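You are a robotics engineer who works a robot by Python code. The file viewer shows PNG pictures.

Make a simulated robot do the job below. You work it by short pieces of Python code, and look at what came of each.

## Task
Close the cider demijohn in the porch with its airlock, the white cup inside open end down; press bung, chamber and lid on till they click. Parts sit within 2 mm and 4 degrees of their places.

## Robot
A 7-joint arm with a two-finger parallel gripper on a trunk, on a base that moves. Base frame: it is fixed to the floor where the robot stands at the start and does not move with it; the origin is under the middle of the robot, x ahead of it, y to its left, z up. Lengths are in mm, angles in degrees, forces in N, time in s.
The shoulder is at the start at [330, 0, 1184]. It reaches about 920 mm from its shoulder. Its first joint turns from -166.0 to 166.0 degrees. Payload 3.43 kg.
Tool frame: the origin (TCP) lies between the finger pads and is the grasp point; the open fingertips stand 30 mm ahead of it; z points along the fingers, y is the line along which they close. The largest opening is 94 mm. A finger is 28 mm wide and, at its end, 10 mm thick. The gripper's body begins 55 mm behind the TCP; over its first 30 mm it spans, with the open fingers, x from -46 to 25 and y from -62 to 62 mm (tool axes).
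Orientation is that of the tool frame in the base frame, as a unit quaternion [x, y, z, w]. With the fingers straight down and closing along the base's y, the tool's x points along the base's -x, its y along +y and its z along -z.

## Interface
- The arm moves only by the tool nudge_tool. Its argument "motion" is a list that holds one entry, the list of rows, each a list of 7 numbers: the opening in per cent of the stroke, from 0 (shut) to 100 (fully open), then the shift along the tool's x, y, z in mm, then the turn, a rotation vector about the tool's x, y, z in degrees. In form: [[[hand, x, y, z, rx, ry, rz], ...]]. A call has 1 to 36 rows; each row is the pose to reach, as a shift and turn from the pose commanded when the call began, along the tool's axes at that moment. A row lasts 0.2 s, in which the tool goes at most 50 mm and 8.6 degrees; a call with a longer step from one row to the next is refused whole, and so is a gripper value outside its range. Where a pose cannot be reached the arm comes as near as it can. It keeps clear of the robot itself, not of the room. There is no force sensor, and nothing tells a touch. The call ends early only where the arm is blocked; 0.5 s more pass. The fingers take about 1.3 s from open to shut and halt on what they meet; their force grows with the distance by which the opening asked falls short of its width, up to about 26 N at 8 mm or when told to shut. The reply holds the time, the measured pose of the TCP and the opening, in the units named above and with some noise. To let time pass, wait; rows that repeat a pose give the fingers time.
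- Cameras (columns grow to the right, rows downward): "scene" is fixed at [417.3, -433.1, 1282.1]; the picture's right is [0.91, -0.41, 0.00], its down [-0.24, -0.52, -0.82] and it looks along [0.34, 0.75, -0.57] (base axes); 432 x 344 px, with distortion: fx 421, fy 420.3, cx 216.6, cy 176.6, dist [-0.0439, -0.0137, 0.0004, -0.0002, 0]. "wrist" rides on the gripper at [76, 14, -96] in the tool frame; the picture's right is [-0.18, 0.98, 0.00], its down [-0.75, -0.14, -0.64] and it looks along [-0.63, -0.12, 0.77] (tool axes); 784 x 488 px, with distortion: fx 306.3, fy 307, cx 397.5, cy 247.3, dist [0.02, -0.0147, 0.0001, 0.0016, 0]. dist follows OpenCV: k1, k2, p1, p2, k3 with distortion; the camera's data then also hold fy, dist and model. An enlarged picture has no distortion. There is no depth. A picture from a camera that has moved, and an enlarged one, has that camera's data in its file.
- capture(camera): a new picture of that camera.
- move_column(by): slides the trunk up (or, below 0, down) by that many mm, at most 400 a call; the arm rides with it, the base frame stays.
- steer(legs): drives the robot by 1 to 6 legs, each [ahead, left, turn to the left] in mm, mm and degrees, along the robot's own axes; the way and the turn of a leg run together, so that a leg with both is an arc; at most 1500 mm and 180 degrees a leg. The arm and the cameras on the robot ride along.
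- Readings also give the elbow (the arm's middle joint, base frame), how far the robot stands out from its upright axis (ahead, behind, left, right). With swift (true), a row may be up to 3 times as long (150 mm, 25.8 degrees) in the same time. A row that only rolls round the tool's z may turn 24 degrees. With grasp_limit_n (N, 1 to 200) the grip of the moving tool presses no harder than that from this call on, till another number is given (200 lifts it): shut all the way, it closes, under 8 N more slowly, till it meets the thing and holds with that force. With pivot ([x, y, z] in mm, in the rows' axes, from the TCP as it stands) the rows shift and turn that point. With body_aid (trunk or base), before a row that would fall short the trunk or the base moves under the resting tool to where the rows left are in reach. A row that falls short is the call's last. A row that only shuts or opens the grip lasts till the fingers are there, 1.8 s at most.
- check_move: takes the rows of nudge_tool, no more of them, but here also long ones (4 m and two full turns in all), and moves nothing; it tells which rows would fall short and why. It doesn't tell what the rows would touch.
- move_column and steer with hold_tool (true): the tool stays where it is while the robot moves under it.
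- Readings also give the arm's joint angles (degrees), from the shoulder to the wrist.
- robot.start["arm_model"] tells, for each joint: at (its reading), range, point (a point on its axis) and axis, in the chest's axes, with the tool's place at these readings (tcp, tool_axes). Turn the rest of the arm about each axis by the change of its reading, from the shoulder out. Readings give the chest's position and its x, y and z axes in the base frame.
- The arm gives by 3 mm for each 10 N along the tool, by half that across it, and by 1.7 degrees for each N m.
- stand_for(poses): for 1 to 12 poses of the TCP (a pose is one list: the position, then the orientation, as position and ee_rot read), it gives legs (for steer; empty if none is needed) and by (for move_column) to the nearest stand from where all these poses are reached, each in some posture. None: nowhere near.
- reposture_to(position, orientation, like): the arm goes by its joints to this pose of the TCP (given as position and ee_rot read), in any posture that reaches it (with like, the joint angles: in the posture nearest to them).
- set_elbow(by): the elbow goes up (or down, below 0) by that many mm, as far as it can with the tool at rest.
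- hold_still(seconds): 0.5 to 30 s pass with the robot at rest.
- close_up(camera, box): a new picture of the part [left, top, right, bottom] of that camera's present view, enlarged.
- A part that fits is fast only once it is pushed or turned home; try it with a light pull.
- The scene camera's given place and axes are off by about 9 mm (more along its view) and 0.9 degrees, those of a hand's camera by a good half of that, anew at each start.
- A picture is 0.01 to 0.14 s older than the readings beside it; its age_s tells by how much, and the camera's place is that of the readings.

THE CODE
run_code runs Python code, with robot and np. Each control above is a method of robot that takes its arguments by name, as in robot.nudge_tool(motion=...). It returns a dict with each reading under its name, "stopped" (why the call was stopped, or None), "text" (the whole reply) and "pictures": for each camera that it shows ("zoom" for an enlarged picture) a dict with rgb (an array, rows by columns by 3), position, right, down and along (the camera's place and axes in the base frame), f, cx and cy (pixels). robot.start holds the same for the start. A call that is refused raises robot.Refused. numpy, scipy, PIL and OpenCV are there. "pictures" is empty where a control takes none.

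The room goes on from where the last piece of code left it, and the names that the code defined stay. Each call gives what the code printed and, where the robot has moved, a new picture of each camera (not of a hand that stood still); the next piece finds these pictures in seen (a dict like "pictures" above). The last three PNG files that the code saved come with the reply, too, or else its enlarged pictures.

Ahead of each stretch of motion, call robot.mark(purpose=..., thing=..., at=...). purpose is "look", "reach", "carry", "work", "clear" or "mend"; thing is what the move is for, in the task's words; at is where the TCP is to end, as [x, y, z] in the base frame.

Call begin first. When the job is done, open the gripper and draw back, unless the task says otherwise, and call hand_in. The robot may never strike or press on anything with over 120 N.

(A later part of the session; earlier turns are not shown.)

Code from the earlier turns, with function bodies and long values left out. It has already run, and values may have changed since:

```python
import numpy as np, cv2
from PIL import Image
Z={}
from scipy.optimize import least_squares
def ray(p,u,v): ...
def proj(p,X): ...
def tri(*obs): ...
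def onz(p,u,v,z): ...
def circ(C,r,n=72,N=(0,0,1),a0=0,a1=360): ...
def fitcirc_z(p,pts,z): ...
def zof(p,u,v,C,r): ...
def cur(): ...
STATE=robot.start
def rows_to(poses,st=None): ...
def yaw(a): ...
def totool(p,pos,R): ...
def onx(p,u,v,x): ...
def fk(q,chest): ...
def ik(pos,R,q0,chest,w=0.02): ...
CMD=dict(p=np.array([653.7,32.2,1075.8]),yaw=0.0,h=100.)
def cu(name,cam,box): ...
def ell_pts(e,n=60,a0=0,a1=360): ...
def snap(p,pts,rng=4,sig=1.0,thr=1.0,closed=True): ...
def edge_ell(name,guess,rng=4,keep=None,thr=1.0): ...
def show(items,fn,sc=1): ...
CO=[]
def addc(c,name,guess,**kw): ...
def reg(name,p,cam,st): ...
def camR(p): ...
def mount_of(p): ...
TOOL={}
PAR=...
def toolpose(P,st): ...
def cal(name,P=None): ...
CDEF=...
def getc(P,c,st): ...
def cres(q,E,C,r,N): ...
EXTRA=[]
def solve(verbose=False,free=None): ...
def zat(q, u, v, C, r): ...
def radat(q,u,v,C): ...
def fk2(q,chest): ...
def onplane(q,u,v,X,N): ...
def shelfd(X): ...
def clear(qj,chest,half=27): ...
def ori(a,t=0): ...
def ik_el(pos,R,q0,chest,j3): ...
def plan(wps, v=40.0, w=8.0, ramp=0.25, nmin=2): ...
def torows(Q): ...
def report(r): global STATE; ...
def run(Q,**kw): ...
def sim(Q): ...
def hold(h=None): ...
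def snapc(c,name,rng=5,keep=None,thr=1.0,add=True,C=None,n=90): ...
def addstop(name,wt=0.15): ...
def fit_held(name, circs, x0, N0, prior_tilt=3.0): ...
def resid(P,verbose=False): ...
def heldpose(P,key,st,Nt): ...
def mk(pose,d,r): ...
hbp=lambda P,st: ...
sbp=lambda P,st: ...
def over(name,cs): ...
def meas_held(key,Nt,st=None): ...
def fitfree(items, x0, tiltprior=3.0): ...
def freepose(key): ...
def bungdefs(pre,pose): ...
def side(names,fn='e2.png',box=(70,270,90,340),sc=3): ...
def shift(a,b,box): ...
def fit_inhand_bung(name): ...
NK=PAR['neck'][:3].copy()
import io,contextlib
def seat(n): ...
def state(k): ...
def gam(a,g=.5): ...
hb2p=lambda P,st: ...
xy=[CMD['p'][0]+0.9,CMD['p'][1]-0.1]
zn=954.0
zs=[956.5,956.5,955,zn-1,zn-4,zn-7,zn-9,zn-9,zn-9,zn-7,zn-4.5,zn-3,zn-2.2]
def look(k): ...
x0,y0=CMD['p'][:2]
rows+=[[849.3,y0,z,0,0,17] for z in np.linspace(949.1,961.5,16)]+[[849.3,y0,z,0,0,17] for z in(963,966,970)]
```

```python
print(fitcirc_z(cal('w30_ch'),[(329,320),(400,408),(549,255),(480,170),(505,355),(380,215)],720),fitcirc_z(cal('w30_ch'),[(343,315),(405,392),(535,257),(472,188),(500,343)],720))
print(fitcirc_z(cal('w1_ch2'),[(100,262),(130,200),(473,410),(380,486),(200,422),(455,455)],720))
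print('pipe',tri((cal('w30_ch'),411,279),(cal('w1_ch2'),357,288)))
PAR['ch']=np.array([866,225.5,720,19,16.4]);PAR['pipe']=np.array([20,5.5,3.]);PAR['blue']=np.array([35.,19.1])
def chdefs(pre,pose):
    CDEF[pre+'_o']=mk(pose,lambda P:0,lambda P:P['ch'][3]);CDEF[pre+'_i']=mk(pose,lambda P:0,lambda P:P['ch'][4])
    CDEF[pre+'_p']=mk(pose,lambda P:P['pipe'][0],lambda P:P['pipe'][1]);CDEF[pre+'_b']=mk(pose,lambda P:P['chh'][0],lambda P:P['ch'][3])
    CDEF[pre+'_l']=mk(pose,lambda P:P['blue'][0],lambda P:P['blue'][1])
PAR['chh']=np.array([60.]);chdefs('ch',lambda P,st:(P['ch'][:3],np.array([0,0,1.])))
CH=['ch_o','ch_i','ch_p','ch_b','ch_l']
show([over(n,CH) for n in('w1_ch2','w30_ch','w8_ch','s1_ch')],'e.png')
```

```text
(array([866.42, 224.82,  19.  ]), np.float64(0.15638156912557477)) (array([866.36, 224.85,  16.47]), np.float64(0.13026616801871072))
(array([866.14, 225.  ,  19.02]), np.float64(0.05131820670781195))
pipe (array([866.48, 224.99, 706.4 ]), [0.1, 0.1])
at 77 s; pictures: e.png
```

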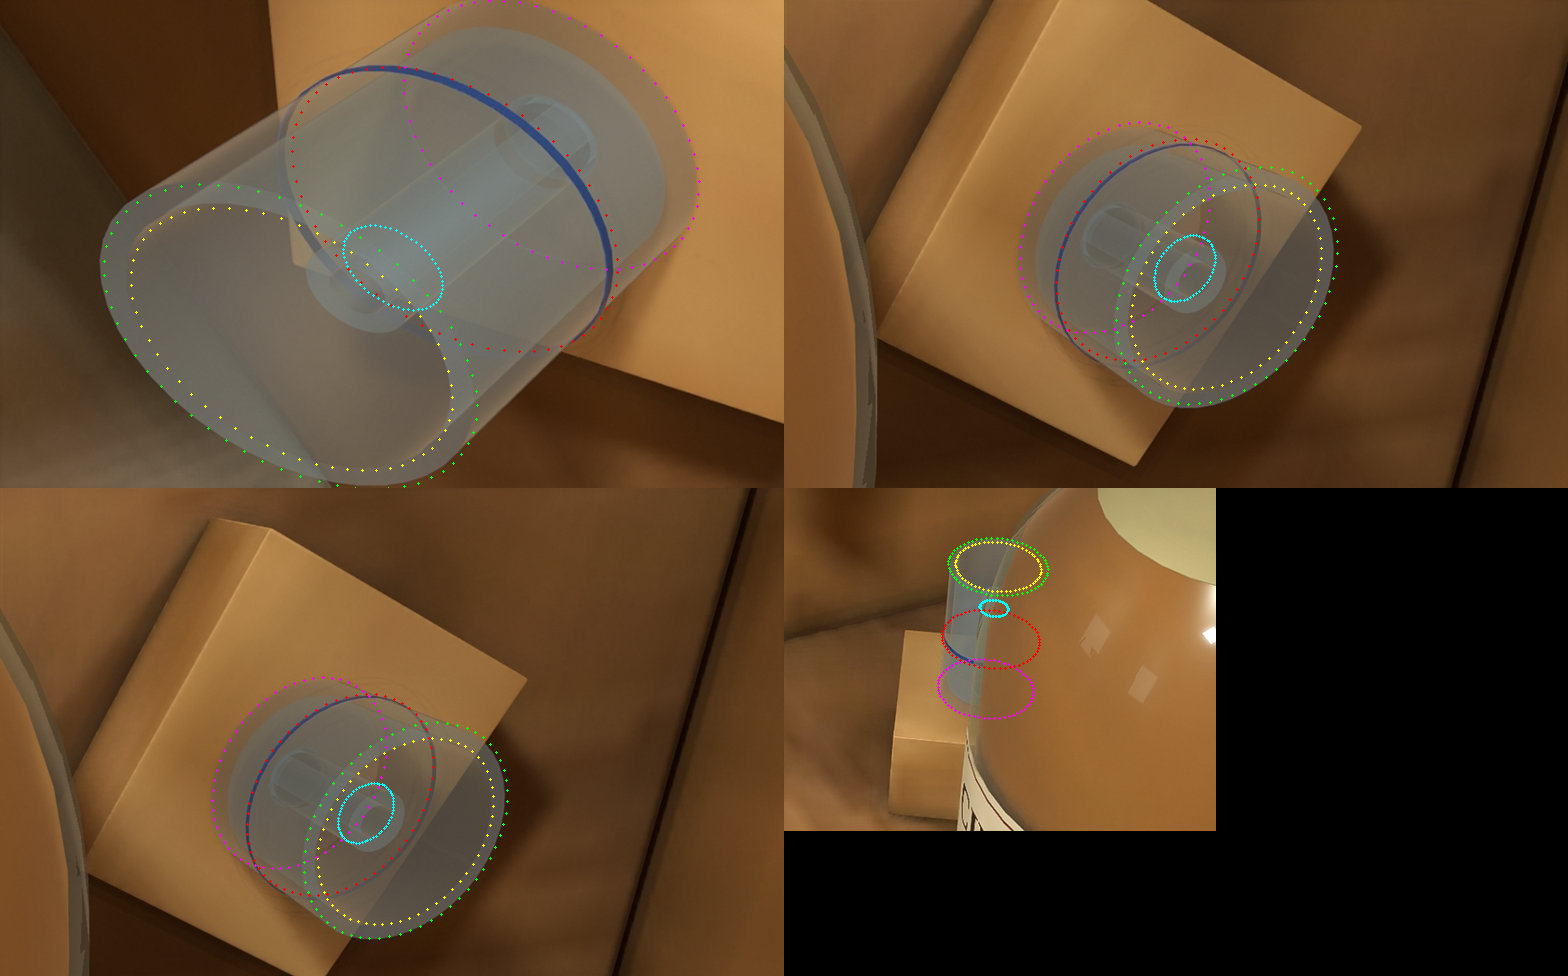

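```python
PAR['ch']=np.array([866.3,224.9,720,19,16.5]);PAR['pipe']=np.array([13.6,5.4,3.])
q=cal('w8_ch');print('junction',onz(q,752,5,620),onz(q,617,485,620),'table edge',onz(q,747,3,620))
q=cal('w1_f');print(onz(q,443,246,620),onz(q,155,277,620),'edge up',onplane(q,462,485,np.array([703,0,0]),np.array([1.,0,0])))
G=np.array([866.3-.6,224.9+.4,725.])
Q=plan([([855,130,978],0,0,35),([864,212,915],0,0,60),([G[0],G[1],810],0,0,62),(G,0,0,62)],v=36)
print(Q[:,:3])
if sim(Q)>10:
    robot.mark(purpose='reach',thing='chamber',at=G.tolist())
    r=run(Q)
    cu('w31','wrist',[270,90,510,239]);addstop('w31');PAR['d%s'%STATE['time_s']]=np.zeros(6)
    show([over('w31',CH)],'e.png',2)
```

```text
junction [835.24 334.61 620.  ] [938.9  330.28 620.  ] table edge [834.66 333.38 620.  ]
[702.72 340.41 620.  ] [802.75 335.93 620.  ] edge up [703.   350.51 721.87]
[[849.69  70.64 971.53]
 [850.91  85.06 975.03]
 [853.07 109.63 977.69]
 [856.3  142.81 976.15]
 [859.61 173.63 960.8 ]
 [862.48 199.05 937.41]
 [864.28 214.22 906.63]
 [865.09 220.61 872.49]
 [865.57 224.27 837.94]
 [865.7  225.3  803.21]
 [865.7  225.3  769.69]
 [865.7  225.3  744.86]
 [865.7  225.3  729.97]
 [865.7  225.3  725.  ]]
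14 rows; shelf clearance [59.4, 55.2, 47.3, 34.7, 21.9, 10.9, 5.0, 4.8, 5.8, 9.4, 14.2, 13.8, 13.3, 13.1] end q [-55.46  64.42  89.21  52.89 -68.69 -75.5    0.02] every row is in reach
at 77 s; pictures: scene, wrist
```

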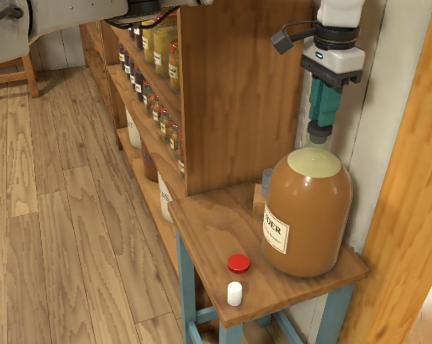

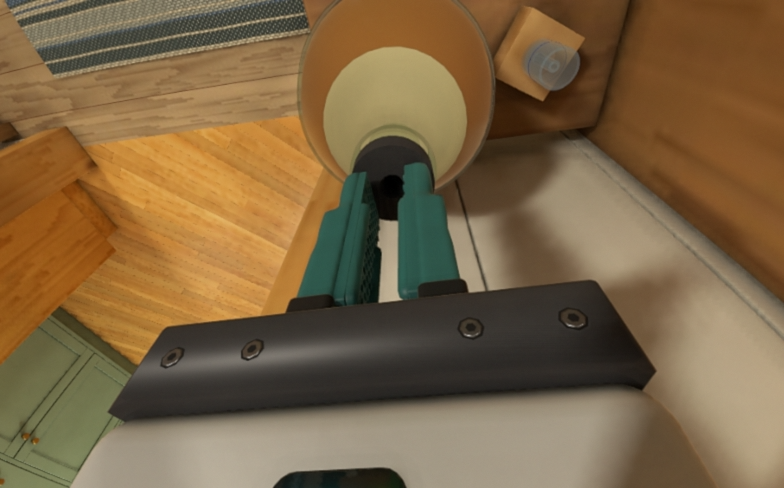

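```python
def demi(Q):
    prof=np.array([[620,80],[800,80],[830,74],[850,66],[870,50],[885,30],[890,24],[935,24],[936,0]])
    out=[]
    for x in Q:
        R=ori(x[3],x[4]);w=x[5]*.47
        pts=[[sx*14,sy*(w+11),30] for sx in(-1,0,1) for sy in(-1,1)]+[[sx*15,sy*(w+19),z] for sx in(-1,0,1) for sy in(-1,1) for z in(8,-50)]+[[sx,sy*62,z] for sx in(-46,0,25) for sy in(-1,1) for z in(-55,-85)]+[[76+a,14+b,-96+c] for a in(-22,22) for b in(-22,22) for c in(-22,22)]
        X=x[:3]+R.apply(pts);rr=np.hypot(*(X[:,:2]-NK[:2]).T)
        zz=np.arange(620,936,3.);pr=np.interp(zz,prof[:,0],prof[:,1])
        d=np.hypot(np.maximum(rr[:,None]-pr[None],0),X[:,2:3]-zz[None]).min();out.append(round(float(d)))
    return out
Q=plan([([855,125,975],0,0,35),([862,182,910],0,0,56),([865,210,830],0,0,60),([G[0],G[1]-.5,770],0,0,60),(G,0,0,60)],v=34)
sim(Q);print('demijohn',demi(Q))
ch=np.array(STATE['chest position'])
for j3 in(65,80,95,110):
    qq=np.array(STATE['joint angles']);o=[]
    for x in Q:
        qq,_=ik_el(x[:3],ori(0,0),qq,ch,j3);o.append(clear(qq,ch))
    print(j3,o)
```

```text
14 rows; shelf clearance [59.5, 55.6, 48.2, 37.1, 28.6, 22.7, 18.0, 15.5, 14.0, 12.7, 14.8, 13.9, 13.3, 13.1] end q [-55.46  64.49  89.35  52.88 -68.83 -75.42  -0.  ] every row is in reach
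demijohn [6, 8, 10, 20, 30, 32, 24, 22, 22, 26, 22, 18, 18, 18]
65 [77.6, 72.3, 63.2, 50.5, 43.2, 38.6, 35.0, 33.4, 29.0, 17.9, 12.3, 11.5, 11.1, 10.9]
80 [60.1, 56.0, 48.5, 37.5, 29.7, 24.7, 21.0, 19.4, 19.1, 18.0, 14.1, 13.0, 12.4, 12.2]
95 [56.3, 52.7, 45.7, 34.6, 25.4, 18.9, 14.0, 11.6, 10.6, 9.7, 12.0, 14.4, 13.7, 13.5]
110 [67.2, 63.2, 55.5, 42.9, 31.0, 22.3, 15.3, 11.7, 9.0, 7.3, 9.3, 13.0, 14.4, 14.1]
at 77 s; pictures: scene, wrist
```

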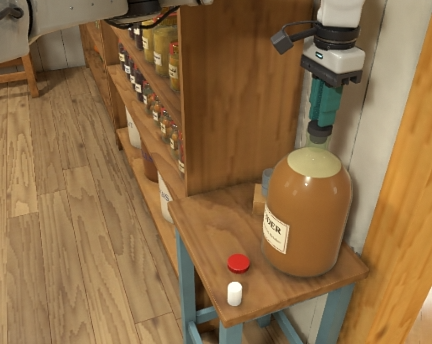

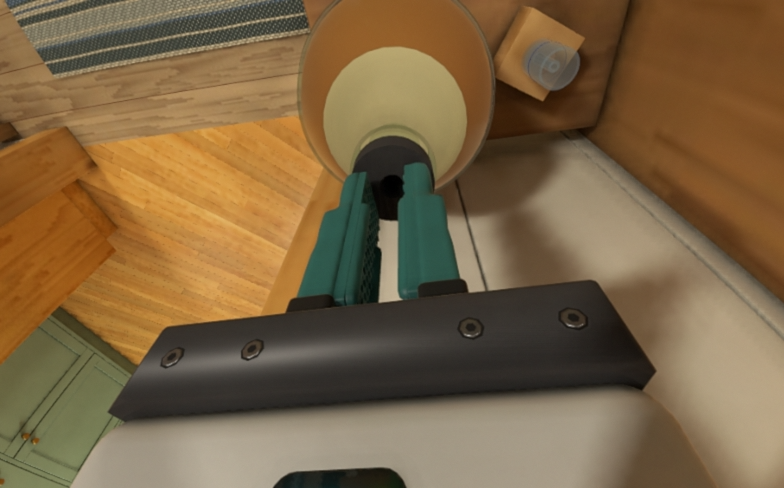

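```python
Q=plan([([855,125,978],0,0,35),([862,179,910],0,0,56),([865,207,830],0,0,60),([G[0],G[1]-1.5,768],0,0,60),(G,0,0,60)],v=32)
print(min(demi(Q)[3:]))
if sim(Q)>10:
    robot.mark(purpose='reach',thing='chamber',at=G.tolist())
    r=run(Q)
    cu('w31','wrist',[270,90,510,239]);addstop('w31');PAR['d%s'%STATE['time_s']]=np.zeros(6)
    show([over('w31',CH)],'e.png',2)
```

```text
18
15 rows; shelf clearance [59.7, 56.4, 49.9, 39.9, 31.6, 26.0, 21.6, 18.4, 16.5, 15.1, 13.9, 15.7, 14.0, 13.3, 13.1] end q [-55.46  64.49  89.35  52.88 -68.83 -75.42  -0.  ] every row is in reach
t 80.8 stopped None pos [865.5, 222.8, 725.6] cmd [865.7 225.3 725. ] err [-0.2 -2.5  0.6] roterr [-0.11  0.23 -0.11] w 56.0
  q [-55.6, 64.6, 89.4, 53.5, -69.0, -75.9, -0.3] elbow [550.7, 255.8, 1025.3] chest [329.4, -1.0, 1183.1] base [0.3, 3.7, -0.1] shelf clear 16.3
at 81 s; pictures: scene, wrist, w31.png, e.png
```

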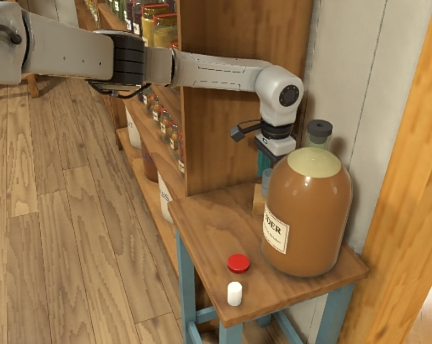

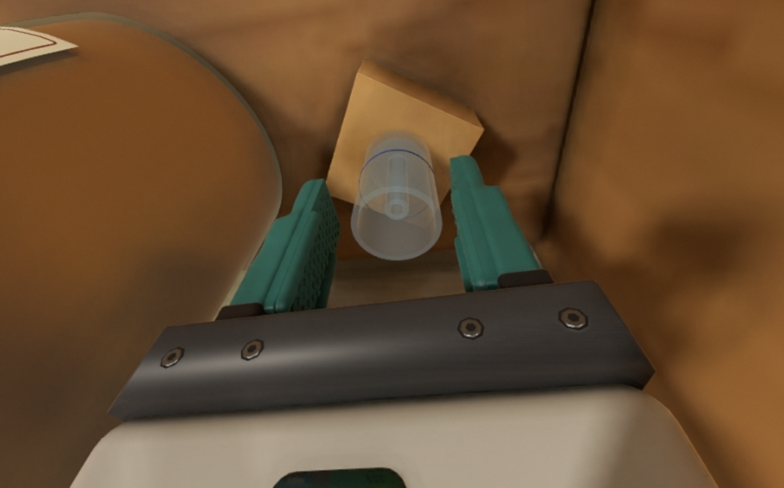

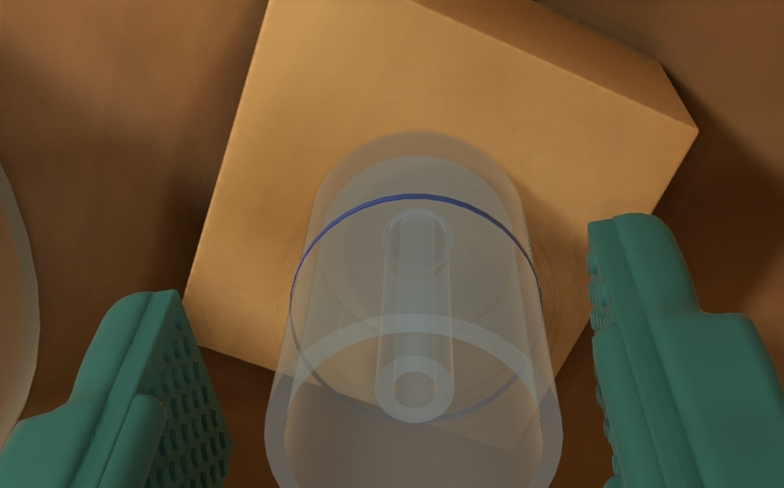

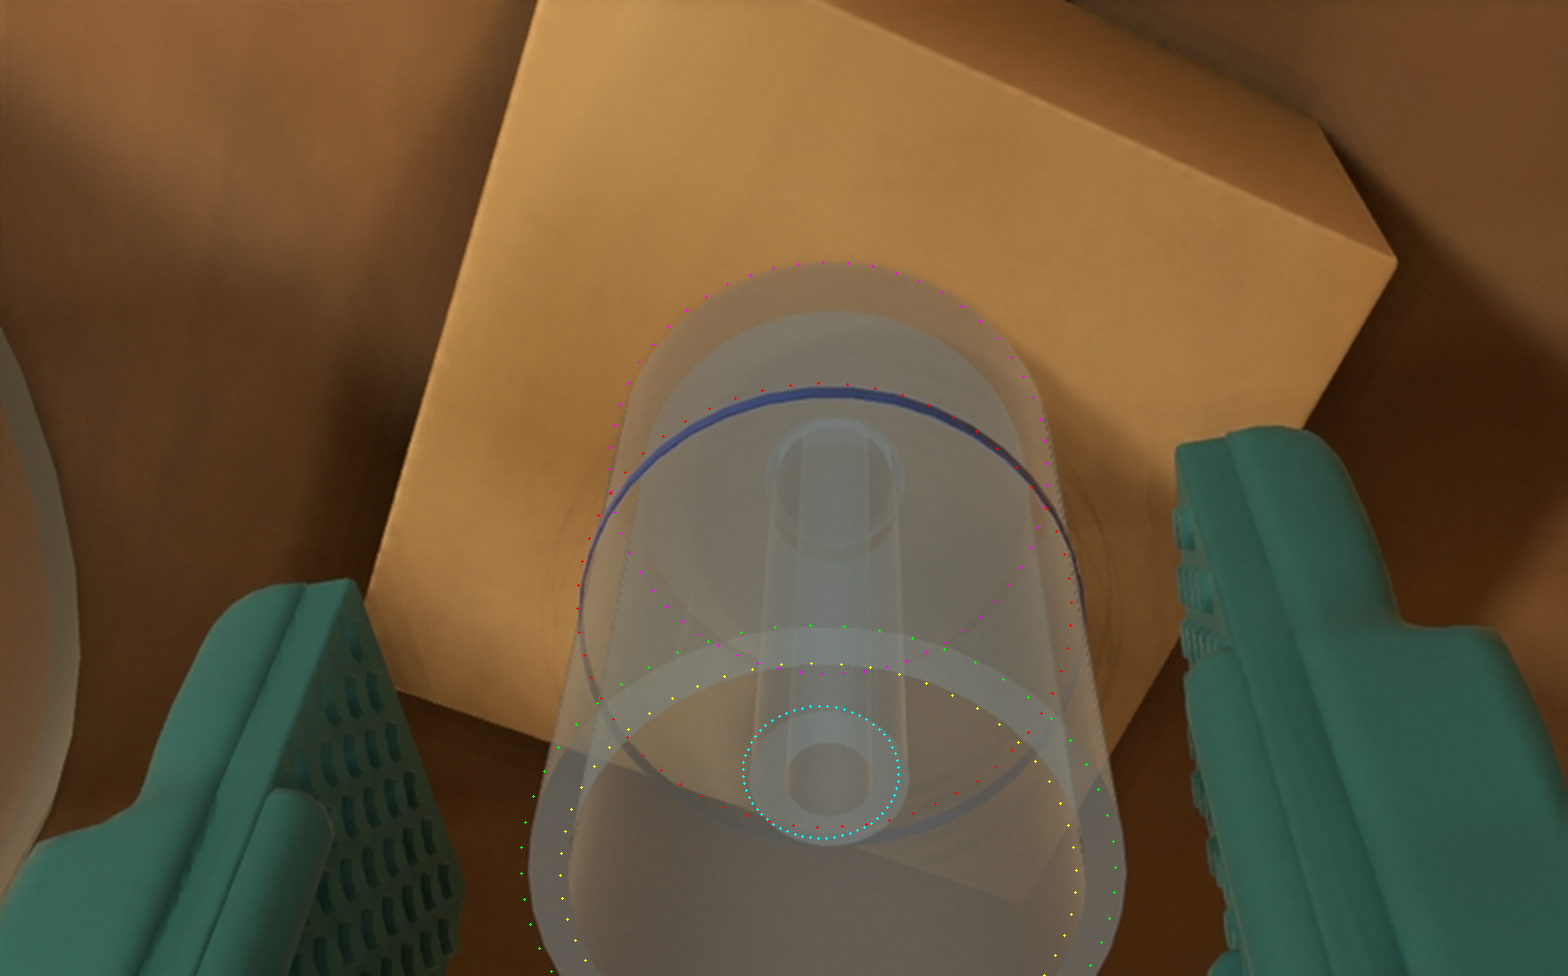

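```python
cu('w31b','wrist',[280,122,520,271]);key='d%s'%STATE['time_s']
snapc('ch_o','w31b',rng=8,keep=lambda u,v:v>330 or (v<240 and 300<u<460),thr=.7);snapc('ch_i','w31b',rng=8,keep=lambda u,v:v>330 or (v<260 and 320<u<440),thr=.7);snapc('ch_p','w31b',rng=8,thr=.5)
snapc('ch_b','w31b',rng=5,keep=lambda u,v:v<70,thr=.5)
for n in('w1_ch2','w30_ch','w8_ch'):
    snapc('ch_o',n,rng=5,thr=.7);snapc('ch_i',n,rng=5,thr=.7);snapc('ch_p',n,rng=5,thr=.5)
for k_ in list(PAR):
    if k_[0]=='d' and k_[1].isdigit() and float(k_[1:]) not in TOOL:del PAR[k_]
solve(free=['ch','pipe','chh',key,'d%s'%Z['w30_ch']['state']['time_s']])
t,R=toolpose(PAR,STATE);rel=PAR['ch'][:3]-t;print('chamber rel hand',rel,PAR[key])
G2=CMD['p']+[np.clip(rel[0],-3,3),np.clip(rel[1],-3.2,3.2),0]
robot.mark(purpose='reach',thing='chamber',at=G2.tolist())
r=run([[*G2,0,0,52],[*G2,0,0,0]],grasp_limit_n=200)
cu('w32','wrist',[280,122,520,271]);addstop('w32')
```

```text
ch_o w31b 61 shift [-0.1   0.55  0.47] med 0.09
ch_i w31b 60 shift [-0.02  0.54  0.34] med 0.1
ch_p w31b 78 shift [-1.35  0.8   2.98] med 0.04
ch_b w31b 25 shift [-0.25  0.6   0.86] med 0.1
ch_o w1_ch2 71 shift [-0.13  0.06 -0.06] med 0.16
ch_i w1_ch2 73 shift [-0.02  0.11 -0.19] med 0.15
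ch_p w1_ch2 59 shift [-3.08 -1.07  3.87] med 0.08
ch_o w30_ch 79 shift [ 0.39  0.24 -0.61] med 0.07
ch_i w30_ch 79 shift [ 0.52  0.46 -1.18] med 0.08
ch_p w30_ch 75 shift [-1.   -1.96  5.46] med 0.04
ch_o w8_ch 80 shift [-0.06  0.32 -0.75] med 0.07
ch_i w8_ch 78 shift [ 0.08  0.56 -1.31] med 0.1
ch_p w8_ch 78 shift [-1.55 -1.94  5.28] med 0.06
cost 62.6
ch [865.99 224.88 720.12  18.97  16.46] +- [0.05 0.03 0.06 0.02 0.02]
pipe [     13.02       5.49 -418682.4 ] +- [0.04 0.02 0.  ]
chh [59.94] +- [0.36]
chamber rel hand [ 0.84  2.67 -4.95] [-0.1  -0.59 -0.49 -0.01 -0.01 -0.  ]
t 82.0 stopped None pos [866.7, 226.0, 724.8] cmd [866.54 227.97 725.  ] err [ 0.16 -1.97 -0.2 ] roterr [-0.11  0.34 -0.11] w 36.9
  q [-55.3, 64.7, 89.1, 52.5, -69.1, -75.8, 0.5] elbow [551.9, 255.5, 1025.4] chest [329.4, -1.0, 1183.1] base [0.3, 3.7, -0.1] shelf clear 12.4
at 82 s; pictures: scene, wrist, w31b.png, w32.png
```

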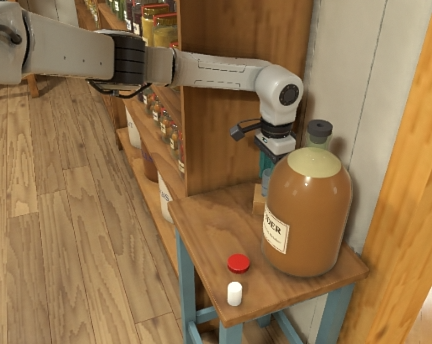

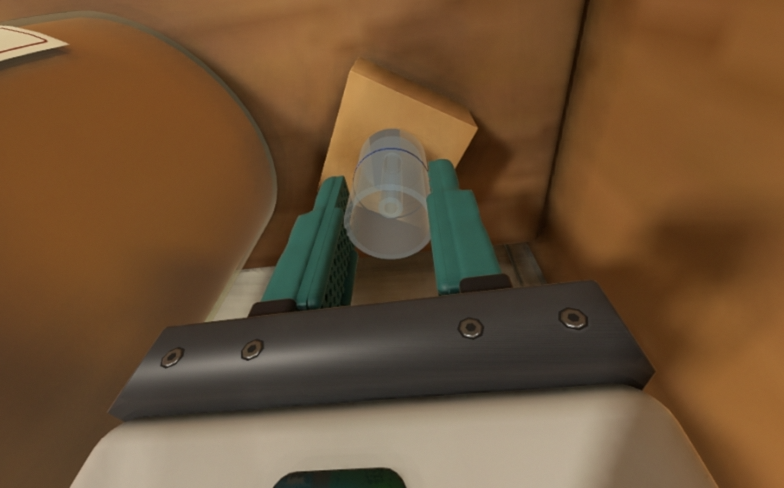

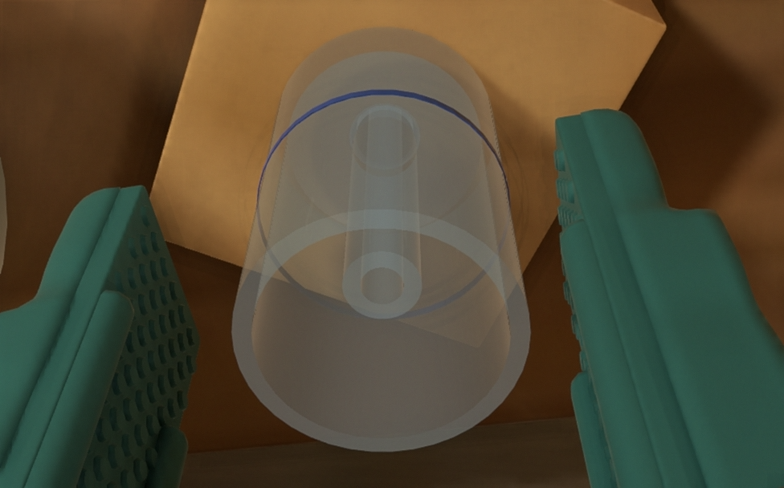

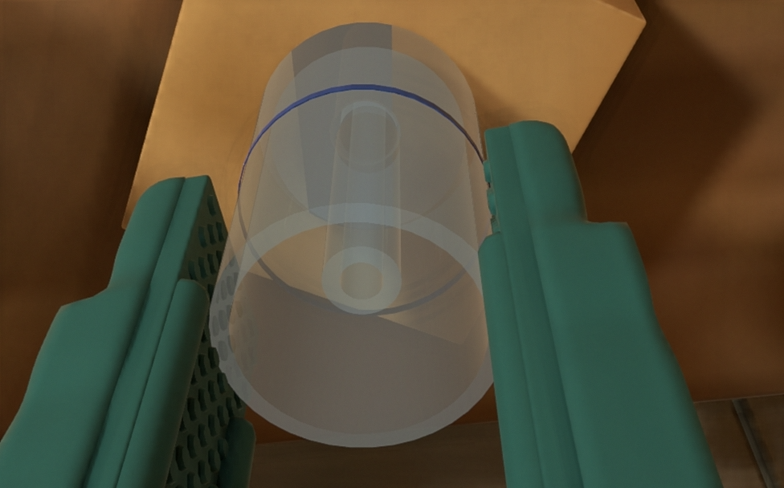

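```python
PAR['pipe'][2]=3.;PAR['pipe']=PAR['pipe'][:2]
g=CMD['p'].copy()
T=np.array([849.6,66.2,1040.])
Q=plan([([g[0],g[1]-.5,768],0,0,0),([865,209,835],0,0,0),([862,181,920],0,0,0),([857,140,1012],0,0,0),([852,95,1046],0,0,0),(T,0,0,0)],v=32)
print(Q[:,:3].round(0).tolist(),demi(Q))
if sim(Q)>10:
    robot.mark(purpose='carry',thing='chamber',at=T.tolist())
    r=run(Q)
    cu('w33','wrist',[280,122,520,271]);cu('w33b','wrist',[310,70,490,182]);cu('s33','scene',[270,45,385,137]);cu('s33b','scene',[284,85,356,142]);addstop('w33')
```

```text
[[867.0, 228.0, 729.0], [867.0, 228.0, 739.0], [867.0, 228.0, 758.0], [866.0, 226.0, 783.0], [866.0, 217.0, 812.0], [865.0, 207.0, 841.0], [864.0, 198.0, 870.0], [863.0, 188.0, 899.0], [862.0, 178.0, 928.0], [860.0, 168.0, 957.0], [859.0, 156.0, 985.0], [857.0, 140.0, 1012.0], [855.0, 120.0, 1034.0], [852.0, 98.0, 1046.0], [851.0, 80.0, 1045.0], [850.0, 70.0, 1041.0], [850.0, 66.0, 1040.0]] [21, 21, 23, 26, 30, 40, 48, 43, 56, 61, 59, 62, 72, 81, 80, 76, 75]
17 rows; shelf clearance [10.1, 10.6, 11.5, 12.7, 13.4, 15.1, 17.1, 19.2, 22.5, 25.7, 30.2, 36.1, 43.5, 50.9, 56.1, 58.8, 59.6] end q [ -50.49   87.25   76.7    83.83  -85.74 -102.9   -32.52] every row is in reach
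t 85.8 stopped None pos [851.5, 64.3, 1040.2] cmd [ 849.6   66.2 1040. ] err [ 1.9 -1.9  0.2] roterr [-0.11  0.   -0.23] w 36.9
  q [-49.3, 84.0, 71.9, 83.7, -81.8, -107.2, -32.1] elbow [598.4, 255.1, 1155.6] chest [330.2, -0.8, 1181.4] base [0.3, 3.7, -0.1] shelf clear 61.5
at 86 s; pictures: scene, wrist, w33b.png, s33.png, s33b.png
```

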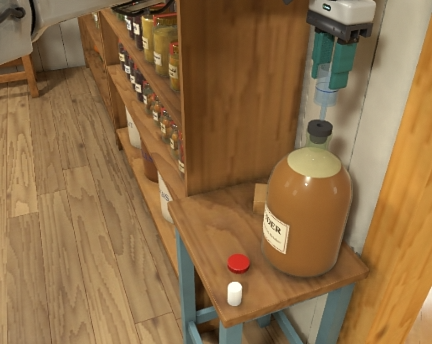

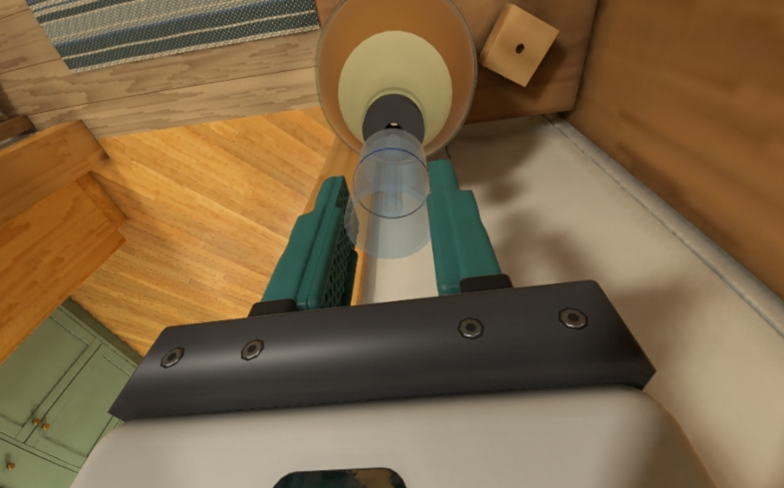

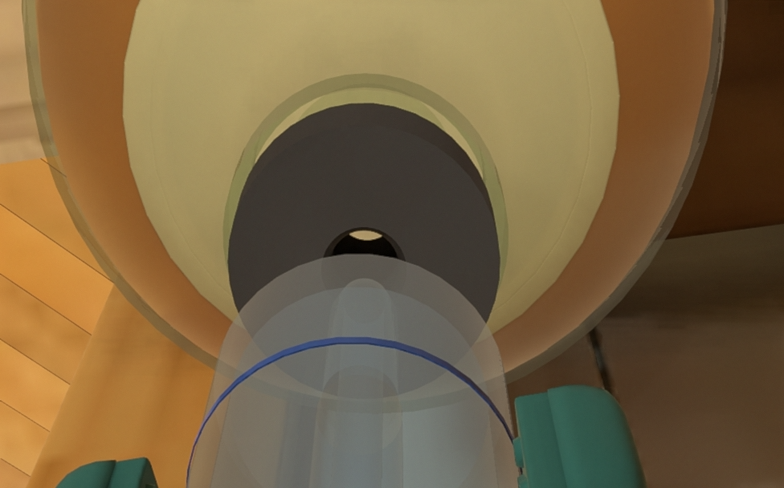

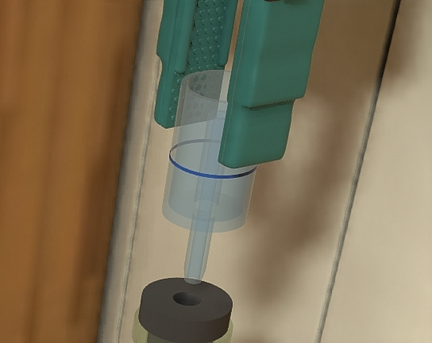

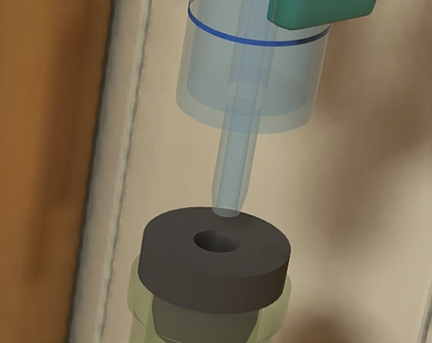

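```python
key='d%s'%STATE['time_s'];PAR[key]=np.zeros(6)
PAR['hc']=np.array([0.6,0,4.8,0,0.]);hcp=lambda P,st:heldpose(P,'hc',st,np.array([0,0,-1.]));chdefs('hc',hcp)
PAR['stem']=np.array([95.,3.9]);CDEF['hc_t']=mk(hcp,lambda P:P['stem'][0],lambda P:P['stem'][1])
PAR['b2']=np.r_[NK+[-.25,-.05,11.9],0,0];bungdefs('b2',freepose('b2'))
PAR['blue']=np.array([34.5,19.15])
HC=['hc_o','hc_i','hc_p','hc_b','hc_l','hc_t']
show([over('w33',HC),over('w33b',HC+['b2_top','b2_hole']),over('s33',HC),over('s33b',HC+['b2_top','b2_hole'])],'e.png')
Image.fromarray(gam(Z['s33b']['rgb'],.9)).resize((1296,1029),Image.LANCZOS).save('e2.png')
```

```text
at 86 s; pictures: e.png, e2.png
```

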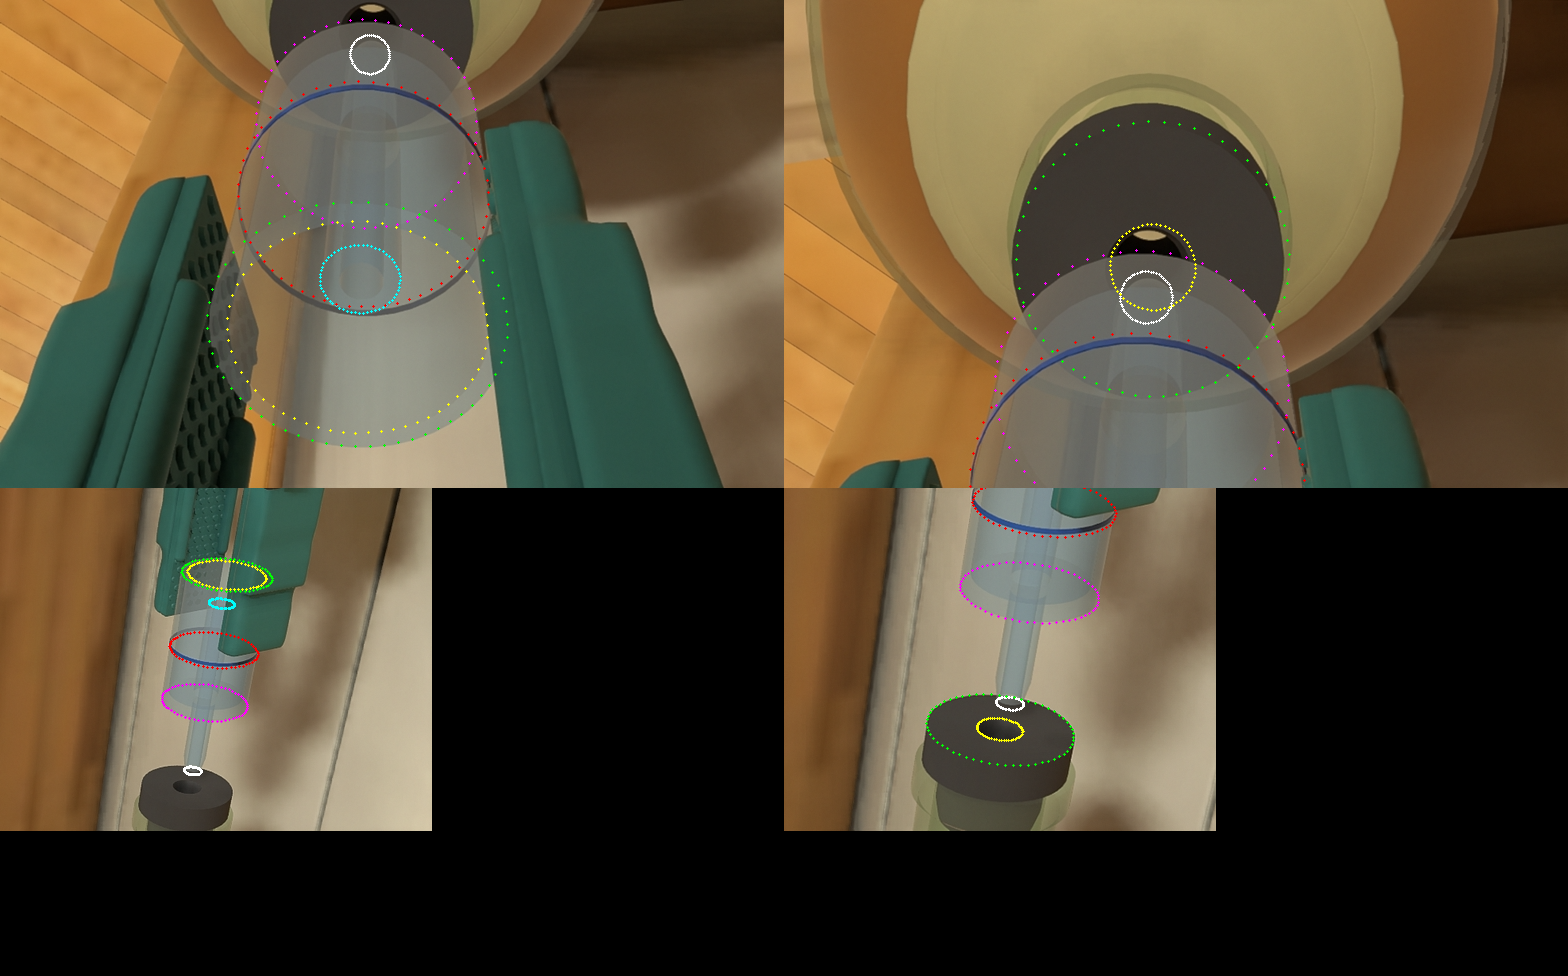

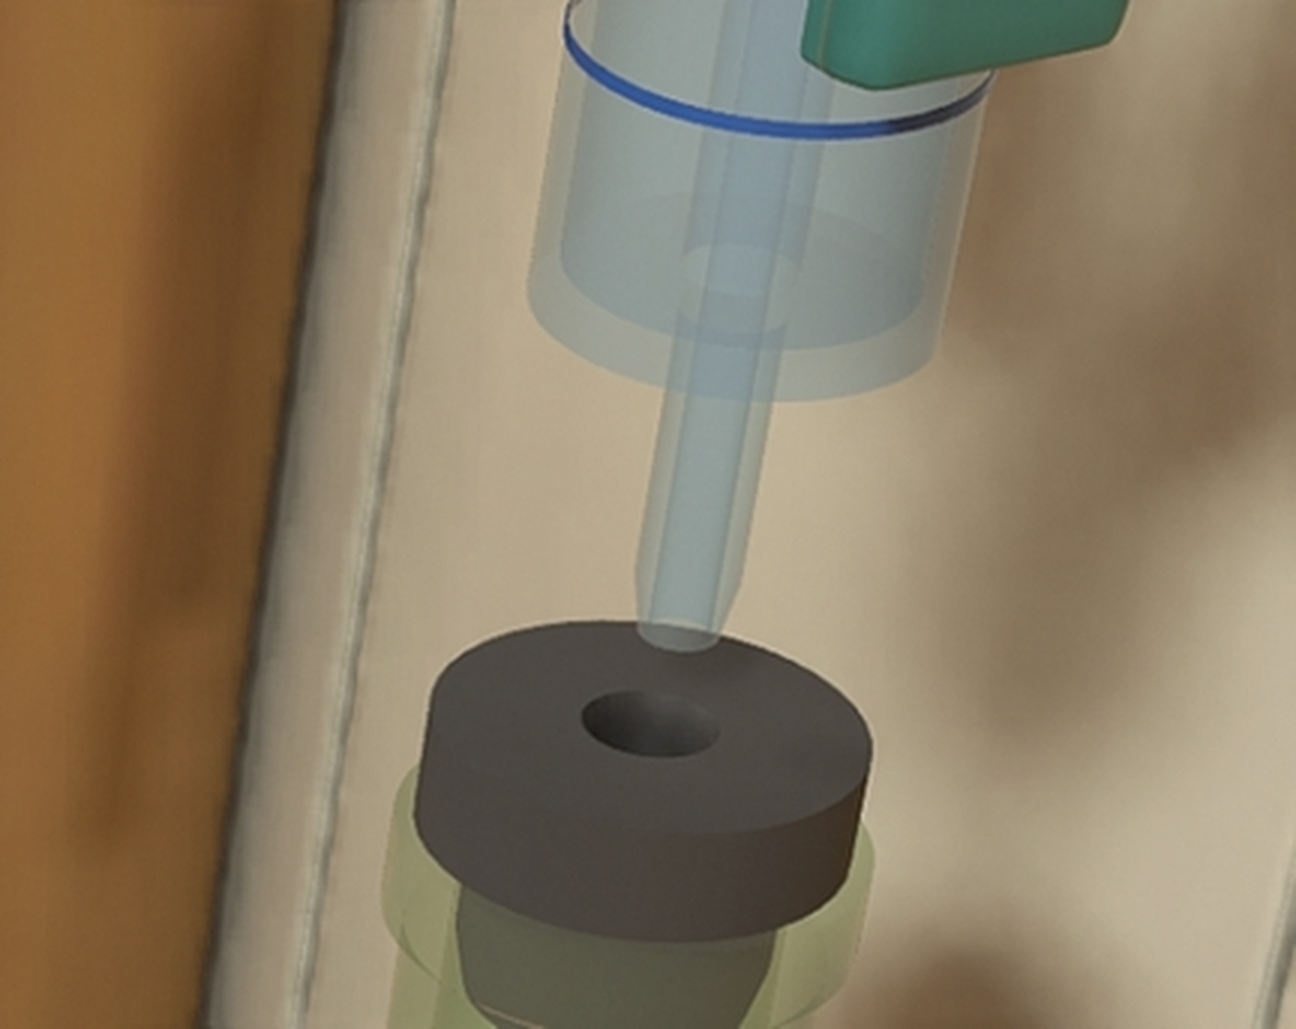

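```python
PAR['stem']=np.array([94.,3.8])
snapc('hc_o','w33',rng=4,keep=lambda u,v:v>400 and u<470,thr=.7);snapc('hc_b','w33b',rng=6,keep=lambda u,v:v<315,thr=.7)
snapc('hc_o','w32',rng=4,keep=lambda u,v:(v>400 and u<470) or (v<230 and 300<u<430),thr=.7);snapc('hc_p','w32',rng=4,thr=.5)
snapc('hc_t','w33b',rng=6,keep=lambda u,v:v<298,thr=.4)
snapc('hc_b','s33b',rng=4,keep=lambda u,v:v>108,thr=.7);snapc('hc_t','s33b',rng=3,keep=lambda u,v:v>212,thr=.7,n=60)
snapc('hc_o','s33',rng=3,keep=lambda u,v:u<222 and v<84,thr=.7)
snapc('b2_top','s33b',rng=3,keep=lambda u,v:v>215 or u<205,thr=.5);snapc('b2_hole','s33b',rng=3,thr=.5);snapc('b2_fl','s33b',rng=3,keep=lambda u,v:v>285,thr=.5)
snapc('b2_top','w33b',rng=7,keep=lambda u,v:215<v<300,thr=.7);snapc('b2_fl','w33b',rng=7,keep=lambda u,v:v<150);snapc('b2_hole','w33b',rng=7,keep=lambda u,v:v<250,thr=.5)
EXTRA[:]=[lambda P:(P['b2'][2]-P['neck'][2]-11.92)/.05,lambda P:P['b2'][3:]/.1]
PAR['d%s'%Z['w32']['state']['time_s']]=np.zeros(6)
solve(free=['hc','stem','b2',key])
C,N=hcp(PAR,STATE);tip=C-N*PAR['stem'][0];B=PAR['b2'][:3];print('top',C,'N',N*57.3,'tip',tip,'bung',B,PAR[key])
show([(n,[E for c,m,E in CO if m==n]) for n in('w33','w33b','s33','s33b')],'e.png')
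```

```text
hc_o w33 27 shift [ 0.29  0.06 -0.22] med 0.08
hc_b w33b 27 shift [ 0.48  0.1  -0.42] med 0.12
hc_o w32 38 shift [ 0.11  0.1  -0.01] med 0.08
hc_p w32 78 shift [ 0.19  0.08 -0.08] med 0.05
hc_t w33b 42 shift [-0.67  0.42  3.28] med 0.06
hc_b s33b 37 shift [-0.1   0.61  0.22] med 0.05
hc_t s33b 28 shift [-0.1   0.41  0.52] med 0.03
hc_o s33 21 shift [-0.35  0.48  0.46] med 0.1
b2_top s33b 61 shift [-0.31 -0.44  0.43] med 0.04
b2_hole s33b 69 shift [ 0.26  0.21 -0.02] med 0.04
b2_fl s33b 39 shift [ 0.   -0.04  0.14] med 0.07
b2_top w33b 17 shift [ 0.19 -0.88 -0.26] med 0.1
b2_fl w33b 24 shift [ 0.32 -0.92 -0.35] med 0.11
b2_hole w33b 20 shift [-5.23  0.51 18.29] med 0.39
cost 86.1
hc [ 0.42  0.07  4.94 -0.03 -0.24] +- [0.08 0.04 0.1  0.04 0.05]
stem [93.83  3.88] +- [0.14 0.06]
b2 [849.91  65.38 931.76   0.02   0.08] +- [0.1  0.1  0.05 0.09 0.1 ]
top [ 850.72   65.52 1035.41] N [-0.28  0.09 57.3 ] tip [851.18  65.37 941.59] bung [849.91  65.38 931.76] [-0.2   1.    0.1   0.01 -0.02 -0.  ]
at 86 s; pictures: e.png
```

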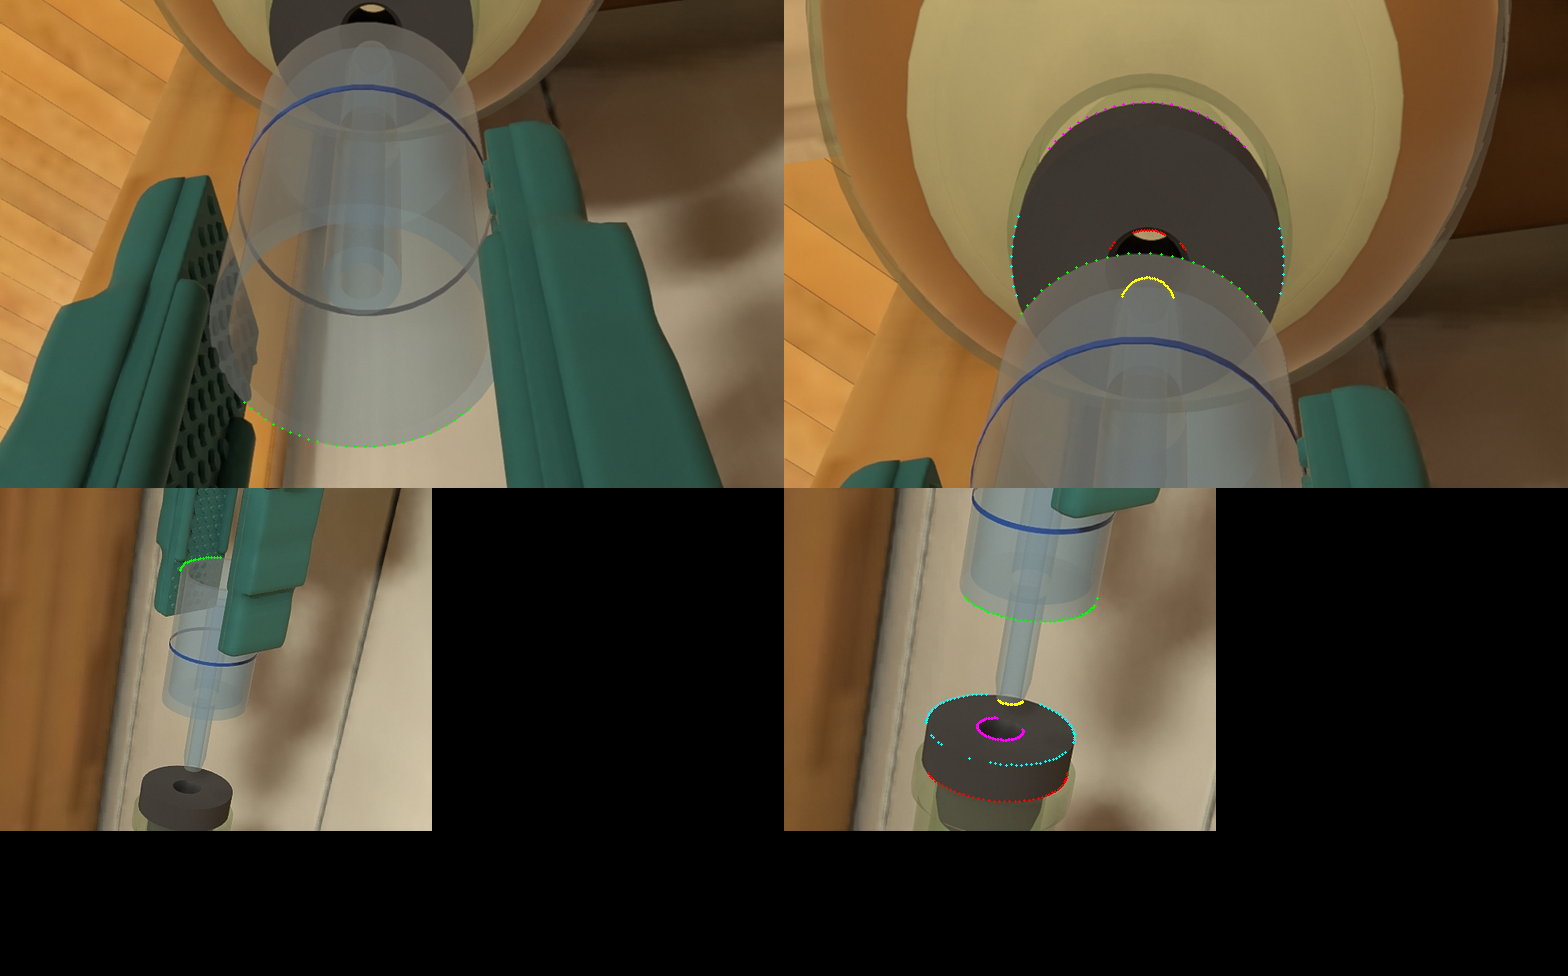

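```python
CO[:]=[x for x in CO if not(x[0]=='b2_hole' and x[1]=='w33b')]
solve(free=['hc','stem','b2',key])
C,N=hcp(PAR,STATE);tip=C-N*PAR['stem'][0];B=PAR['b2'][:3].copy();print('top',C,'N',N*57.3,'tip',tip,'bung',B,PAR[key])
cu('s33c','scene',[284,105,356,162]);print(seat('s30'),seat('s33c'),shift('s30','s33c',(145,185,215,245)))
```

```text
cost 67.0
hc [ 0.39  0.06  4.98 -0.04 -0.22] +- [0.08 0.04 0.1  0.04 0.05]
stem [93.87  3.86] +- [0.14 0.06]
b2 [849.86  65.38 931.75  -0.    -0.01] +- [0.1  0.1  0.05 0.09 0.09]
top [ 850.82   65.48 1035.44] N [-0.26  0.08 57.3 ] tip [851.24  65.35 941.57] bung [849.86  65.38 931.75] [-0.13  0.96  0.17  0.02 -0.01 -0.  ]
(array([-0.33, -0.14]), np.float64(0.05)) (array([-0.33, -0.14]), np.float64(0.06)) (array([ 0.01, -0.  ]), 0.999)
at 86 s; pictures: s33c.png
```

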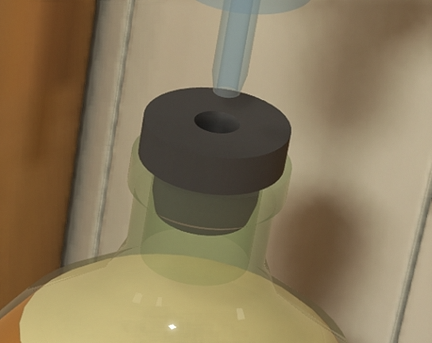

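```python
T=CMD['p']+[-1.2,0,-(C[2]-60-931.75-4)]
robot.mark(purpose='carry',thing='chamber',at=T.tolist())
z0=CMD['p'][2]
r=run([[T[0],T[1],z,0,0,0] for z in z0-np.array([2,6,10,14,19,25,31,36,38.8,z0-T[2]])])
def chstate(k,X0=None,verbose=True,B0=None):
    # chamber and bung positions from one scene and one wrist picture
    w,s='w%d'%k,'s%d'%k;cu(w,'wrist',[280,105,520,254]);cu(s,'scene',[280,90,366,158]);addstop(w)
    st=STATE;key='d%s'%st['time_s'];PAR[key]=np.zeros(6);Nz=(0,0,1)
    X=hcp(PAR,st)[0] if X0 is None else np.array(X0,float);Bp=(B if B0 is None else B0).copy();q0=cal(s)
    for it in range(3):
        rng=[6,3,2.5][it]
        with contextlib.redirect_stdout(io.StringIO()):
            vb=proj(q0,X-[0,0,60])[0,1];vf=proj(q0,Bp-[0,0,12])[0,1];vp=proj(q0,Bp-[0,0,30])[0,1];qw=cal(w)
            oc=[(s,snapc('b',s,rng=min(rng,4),add=False,C=(X-[0,0,60],18.97,Nz),keep=lambda u,v:v>vb+8,thr=.7,n=160),60,18.97),
                (w,snapc('o',w,rng=rng+2*(it==0),add=False,C=(X,18.97,Nz),keep=lambda u,v:v>proj(qw,X)[0,1]+70 and u<470,thr=.7,n=200),0,18.97),
                (w,snapc('b',w,rng=rng+2*(it==0),add=False,C=(X-[0,0,60],18.97,Nz),keep=lambda u,v:v<proj(qw,X-[0,0,60])[0,1]-50,thr=.7,n=160),60,18.97)]
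            ob=[(s,snapc('f',s,rng=min(rng,4),add=False,C=(Bp-[0,0,12],20.95,Nz),keep=lambda u,v:v>vf+8,thr=.5,n=200),12,20.95),
                (s,snapc('p',s,rng=min(rng,3),add=False,C=(Bp-[0,0,30],13.78,Nz),keep=lambda u,v:v>vp+6,thr=.5,n=160),30,13.78),
                (w,snapc('f',w,rng=rng+2*(it==0),add=False,C=(Bp-[0,0,12],20.95,Nz),keep=lambda u,v:v<proj(qw,Bp-[0,0,12])[0,1]-50,n=160),12,20.95)]
        def f(x):
            P=dict(PAR);P[key]=np.r_[x[6:9],0,0,0];qs={w:cal(w,P),s:q0}
            o=[cres(qs[n],E,x[:3]-[0,0,d],r,Nz)*np.sqrt(8/len(E))/.3 for n,E,d,r in oc]+[cres(qs[n],E,x[3:6]-[0,0,d],r,Nz)*np.sqrt(8/len(E))/.3 for n,E,d,r in ob]
            return np.concatenate(o+[x[6:9]/.8,[(x[5]-931.75)/(.05 if x[5]<931.75 else 1.0)]])
        so=least_squares(f,np.r_[X,Bp,PAR[key][:3]],loss='soft_l1');X=so.x[:3];Bp=so.x[3:6];PAR[key]=np.r_[so.x[6:9],0,0,0]
    t,R=toolpose(PAR,st)
    print(k,'chamber-seat',X-Bp-[0,0,60],'bung-seat',Bp-NK-[0,0,11.93],'hand-cmd',t-CMD['p'],'in hand',R.inv().apply(X-t),'cost',round(so.cost,1))
    return X,Bp
X,Bp=chstate(34)
```

```text
t 88.1 stopped None pos [849.2, 65.8, 1000.3] cmd [ 848.4    66.2  1000.31] err [ 0.8  -0.4  -0.01] roterr [-0.11  0.   -0.11] w 36.9
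  q [-50.9, 82.6, 77.4, 85.1, -81.4, -101.7, -32.4] elbow [591.3, 263.8, 1145.1] chest [329.9, -0.3, 1182.3] base [0.3, 3.7, -0.1] shelf clear 60.5
34 chamber-seat [-0.44 -0.17  2.89] bung-seat [-0.52  0.7   0.06] hand-cmd [ 0.6  -0.31 -0.28] in hand [ 0.02 -0.03  5.32] cost 3.2
at 88 s; pictures: scene, wrist, w34.png, s34.png
```

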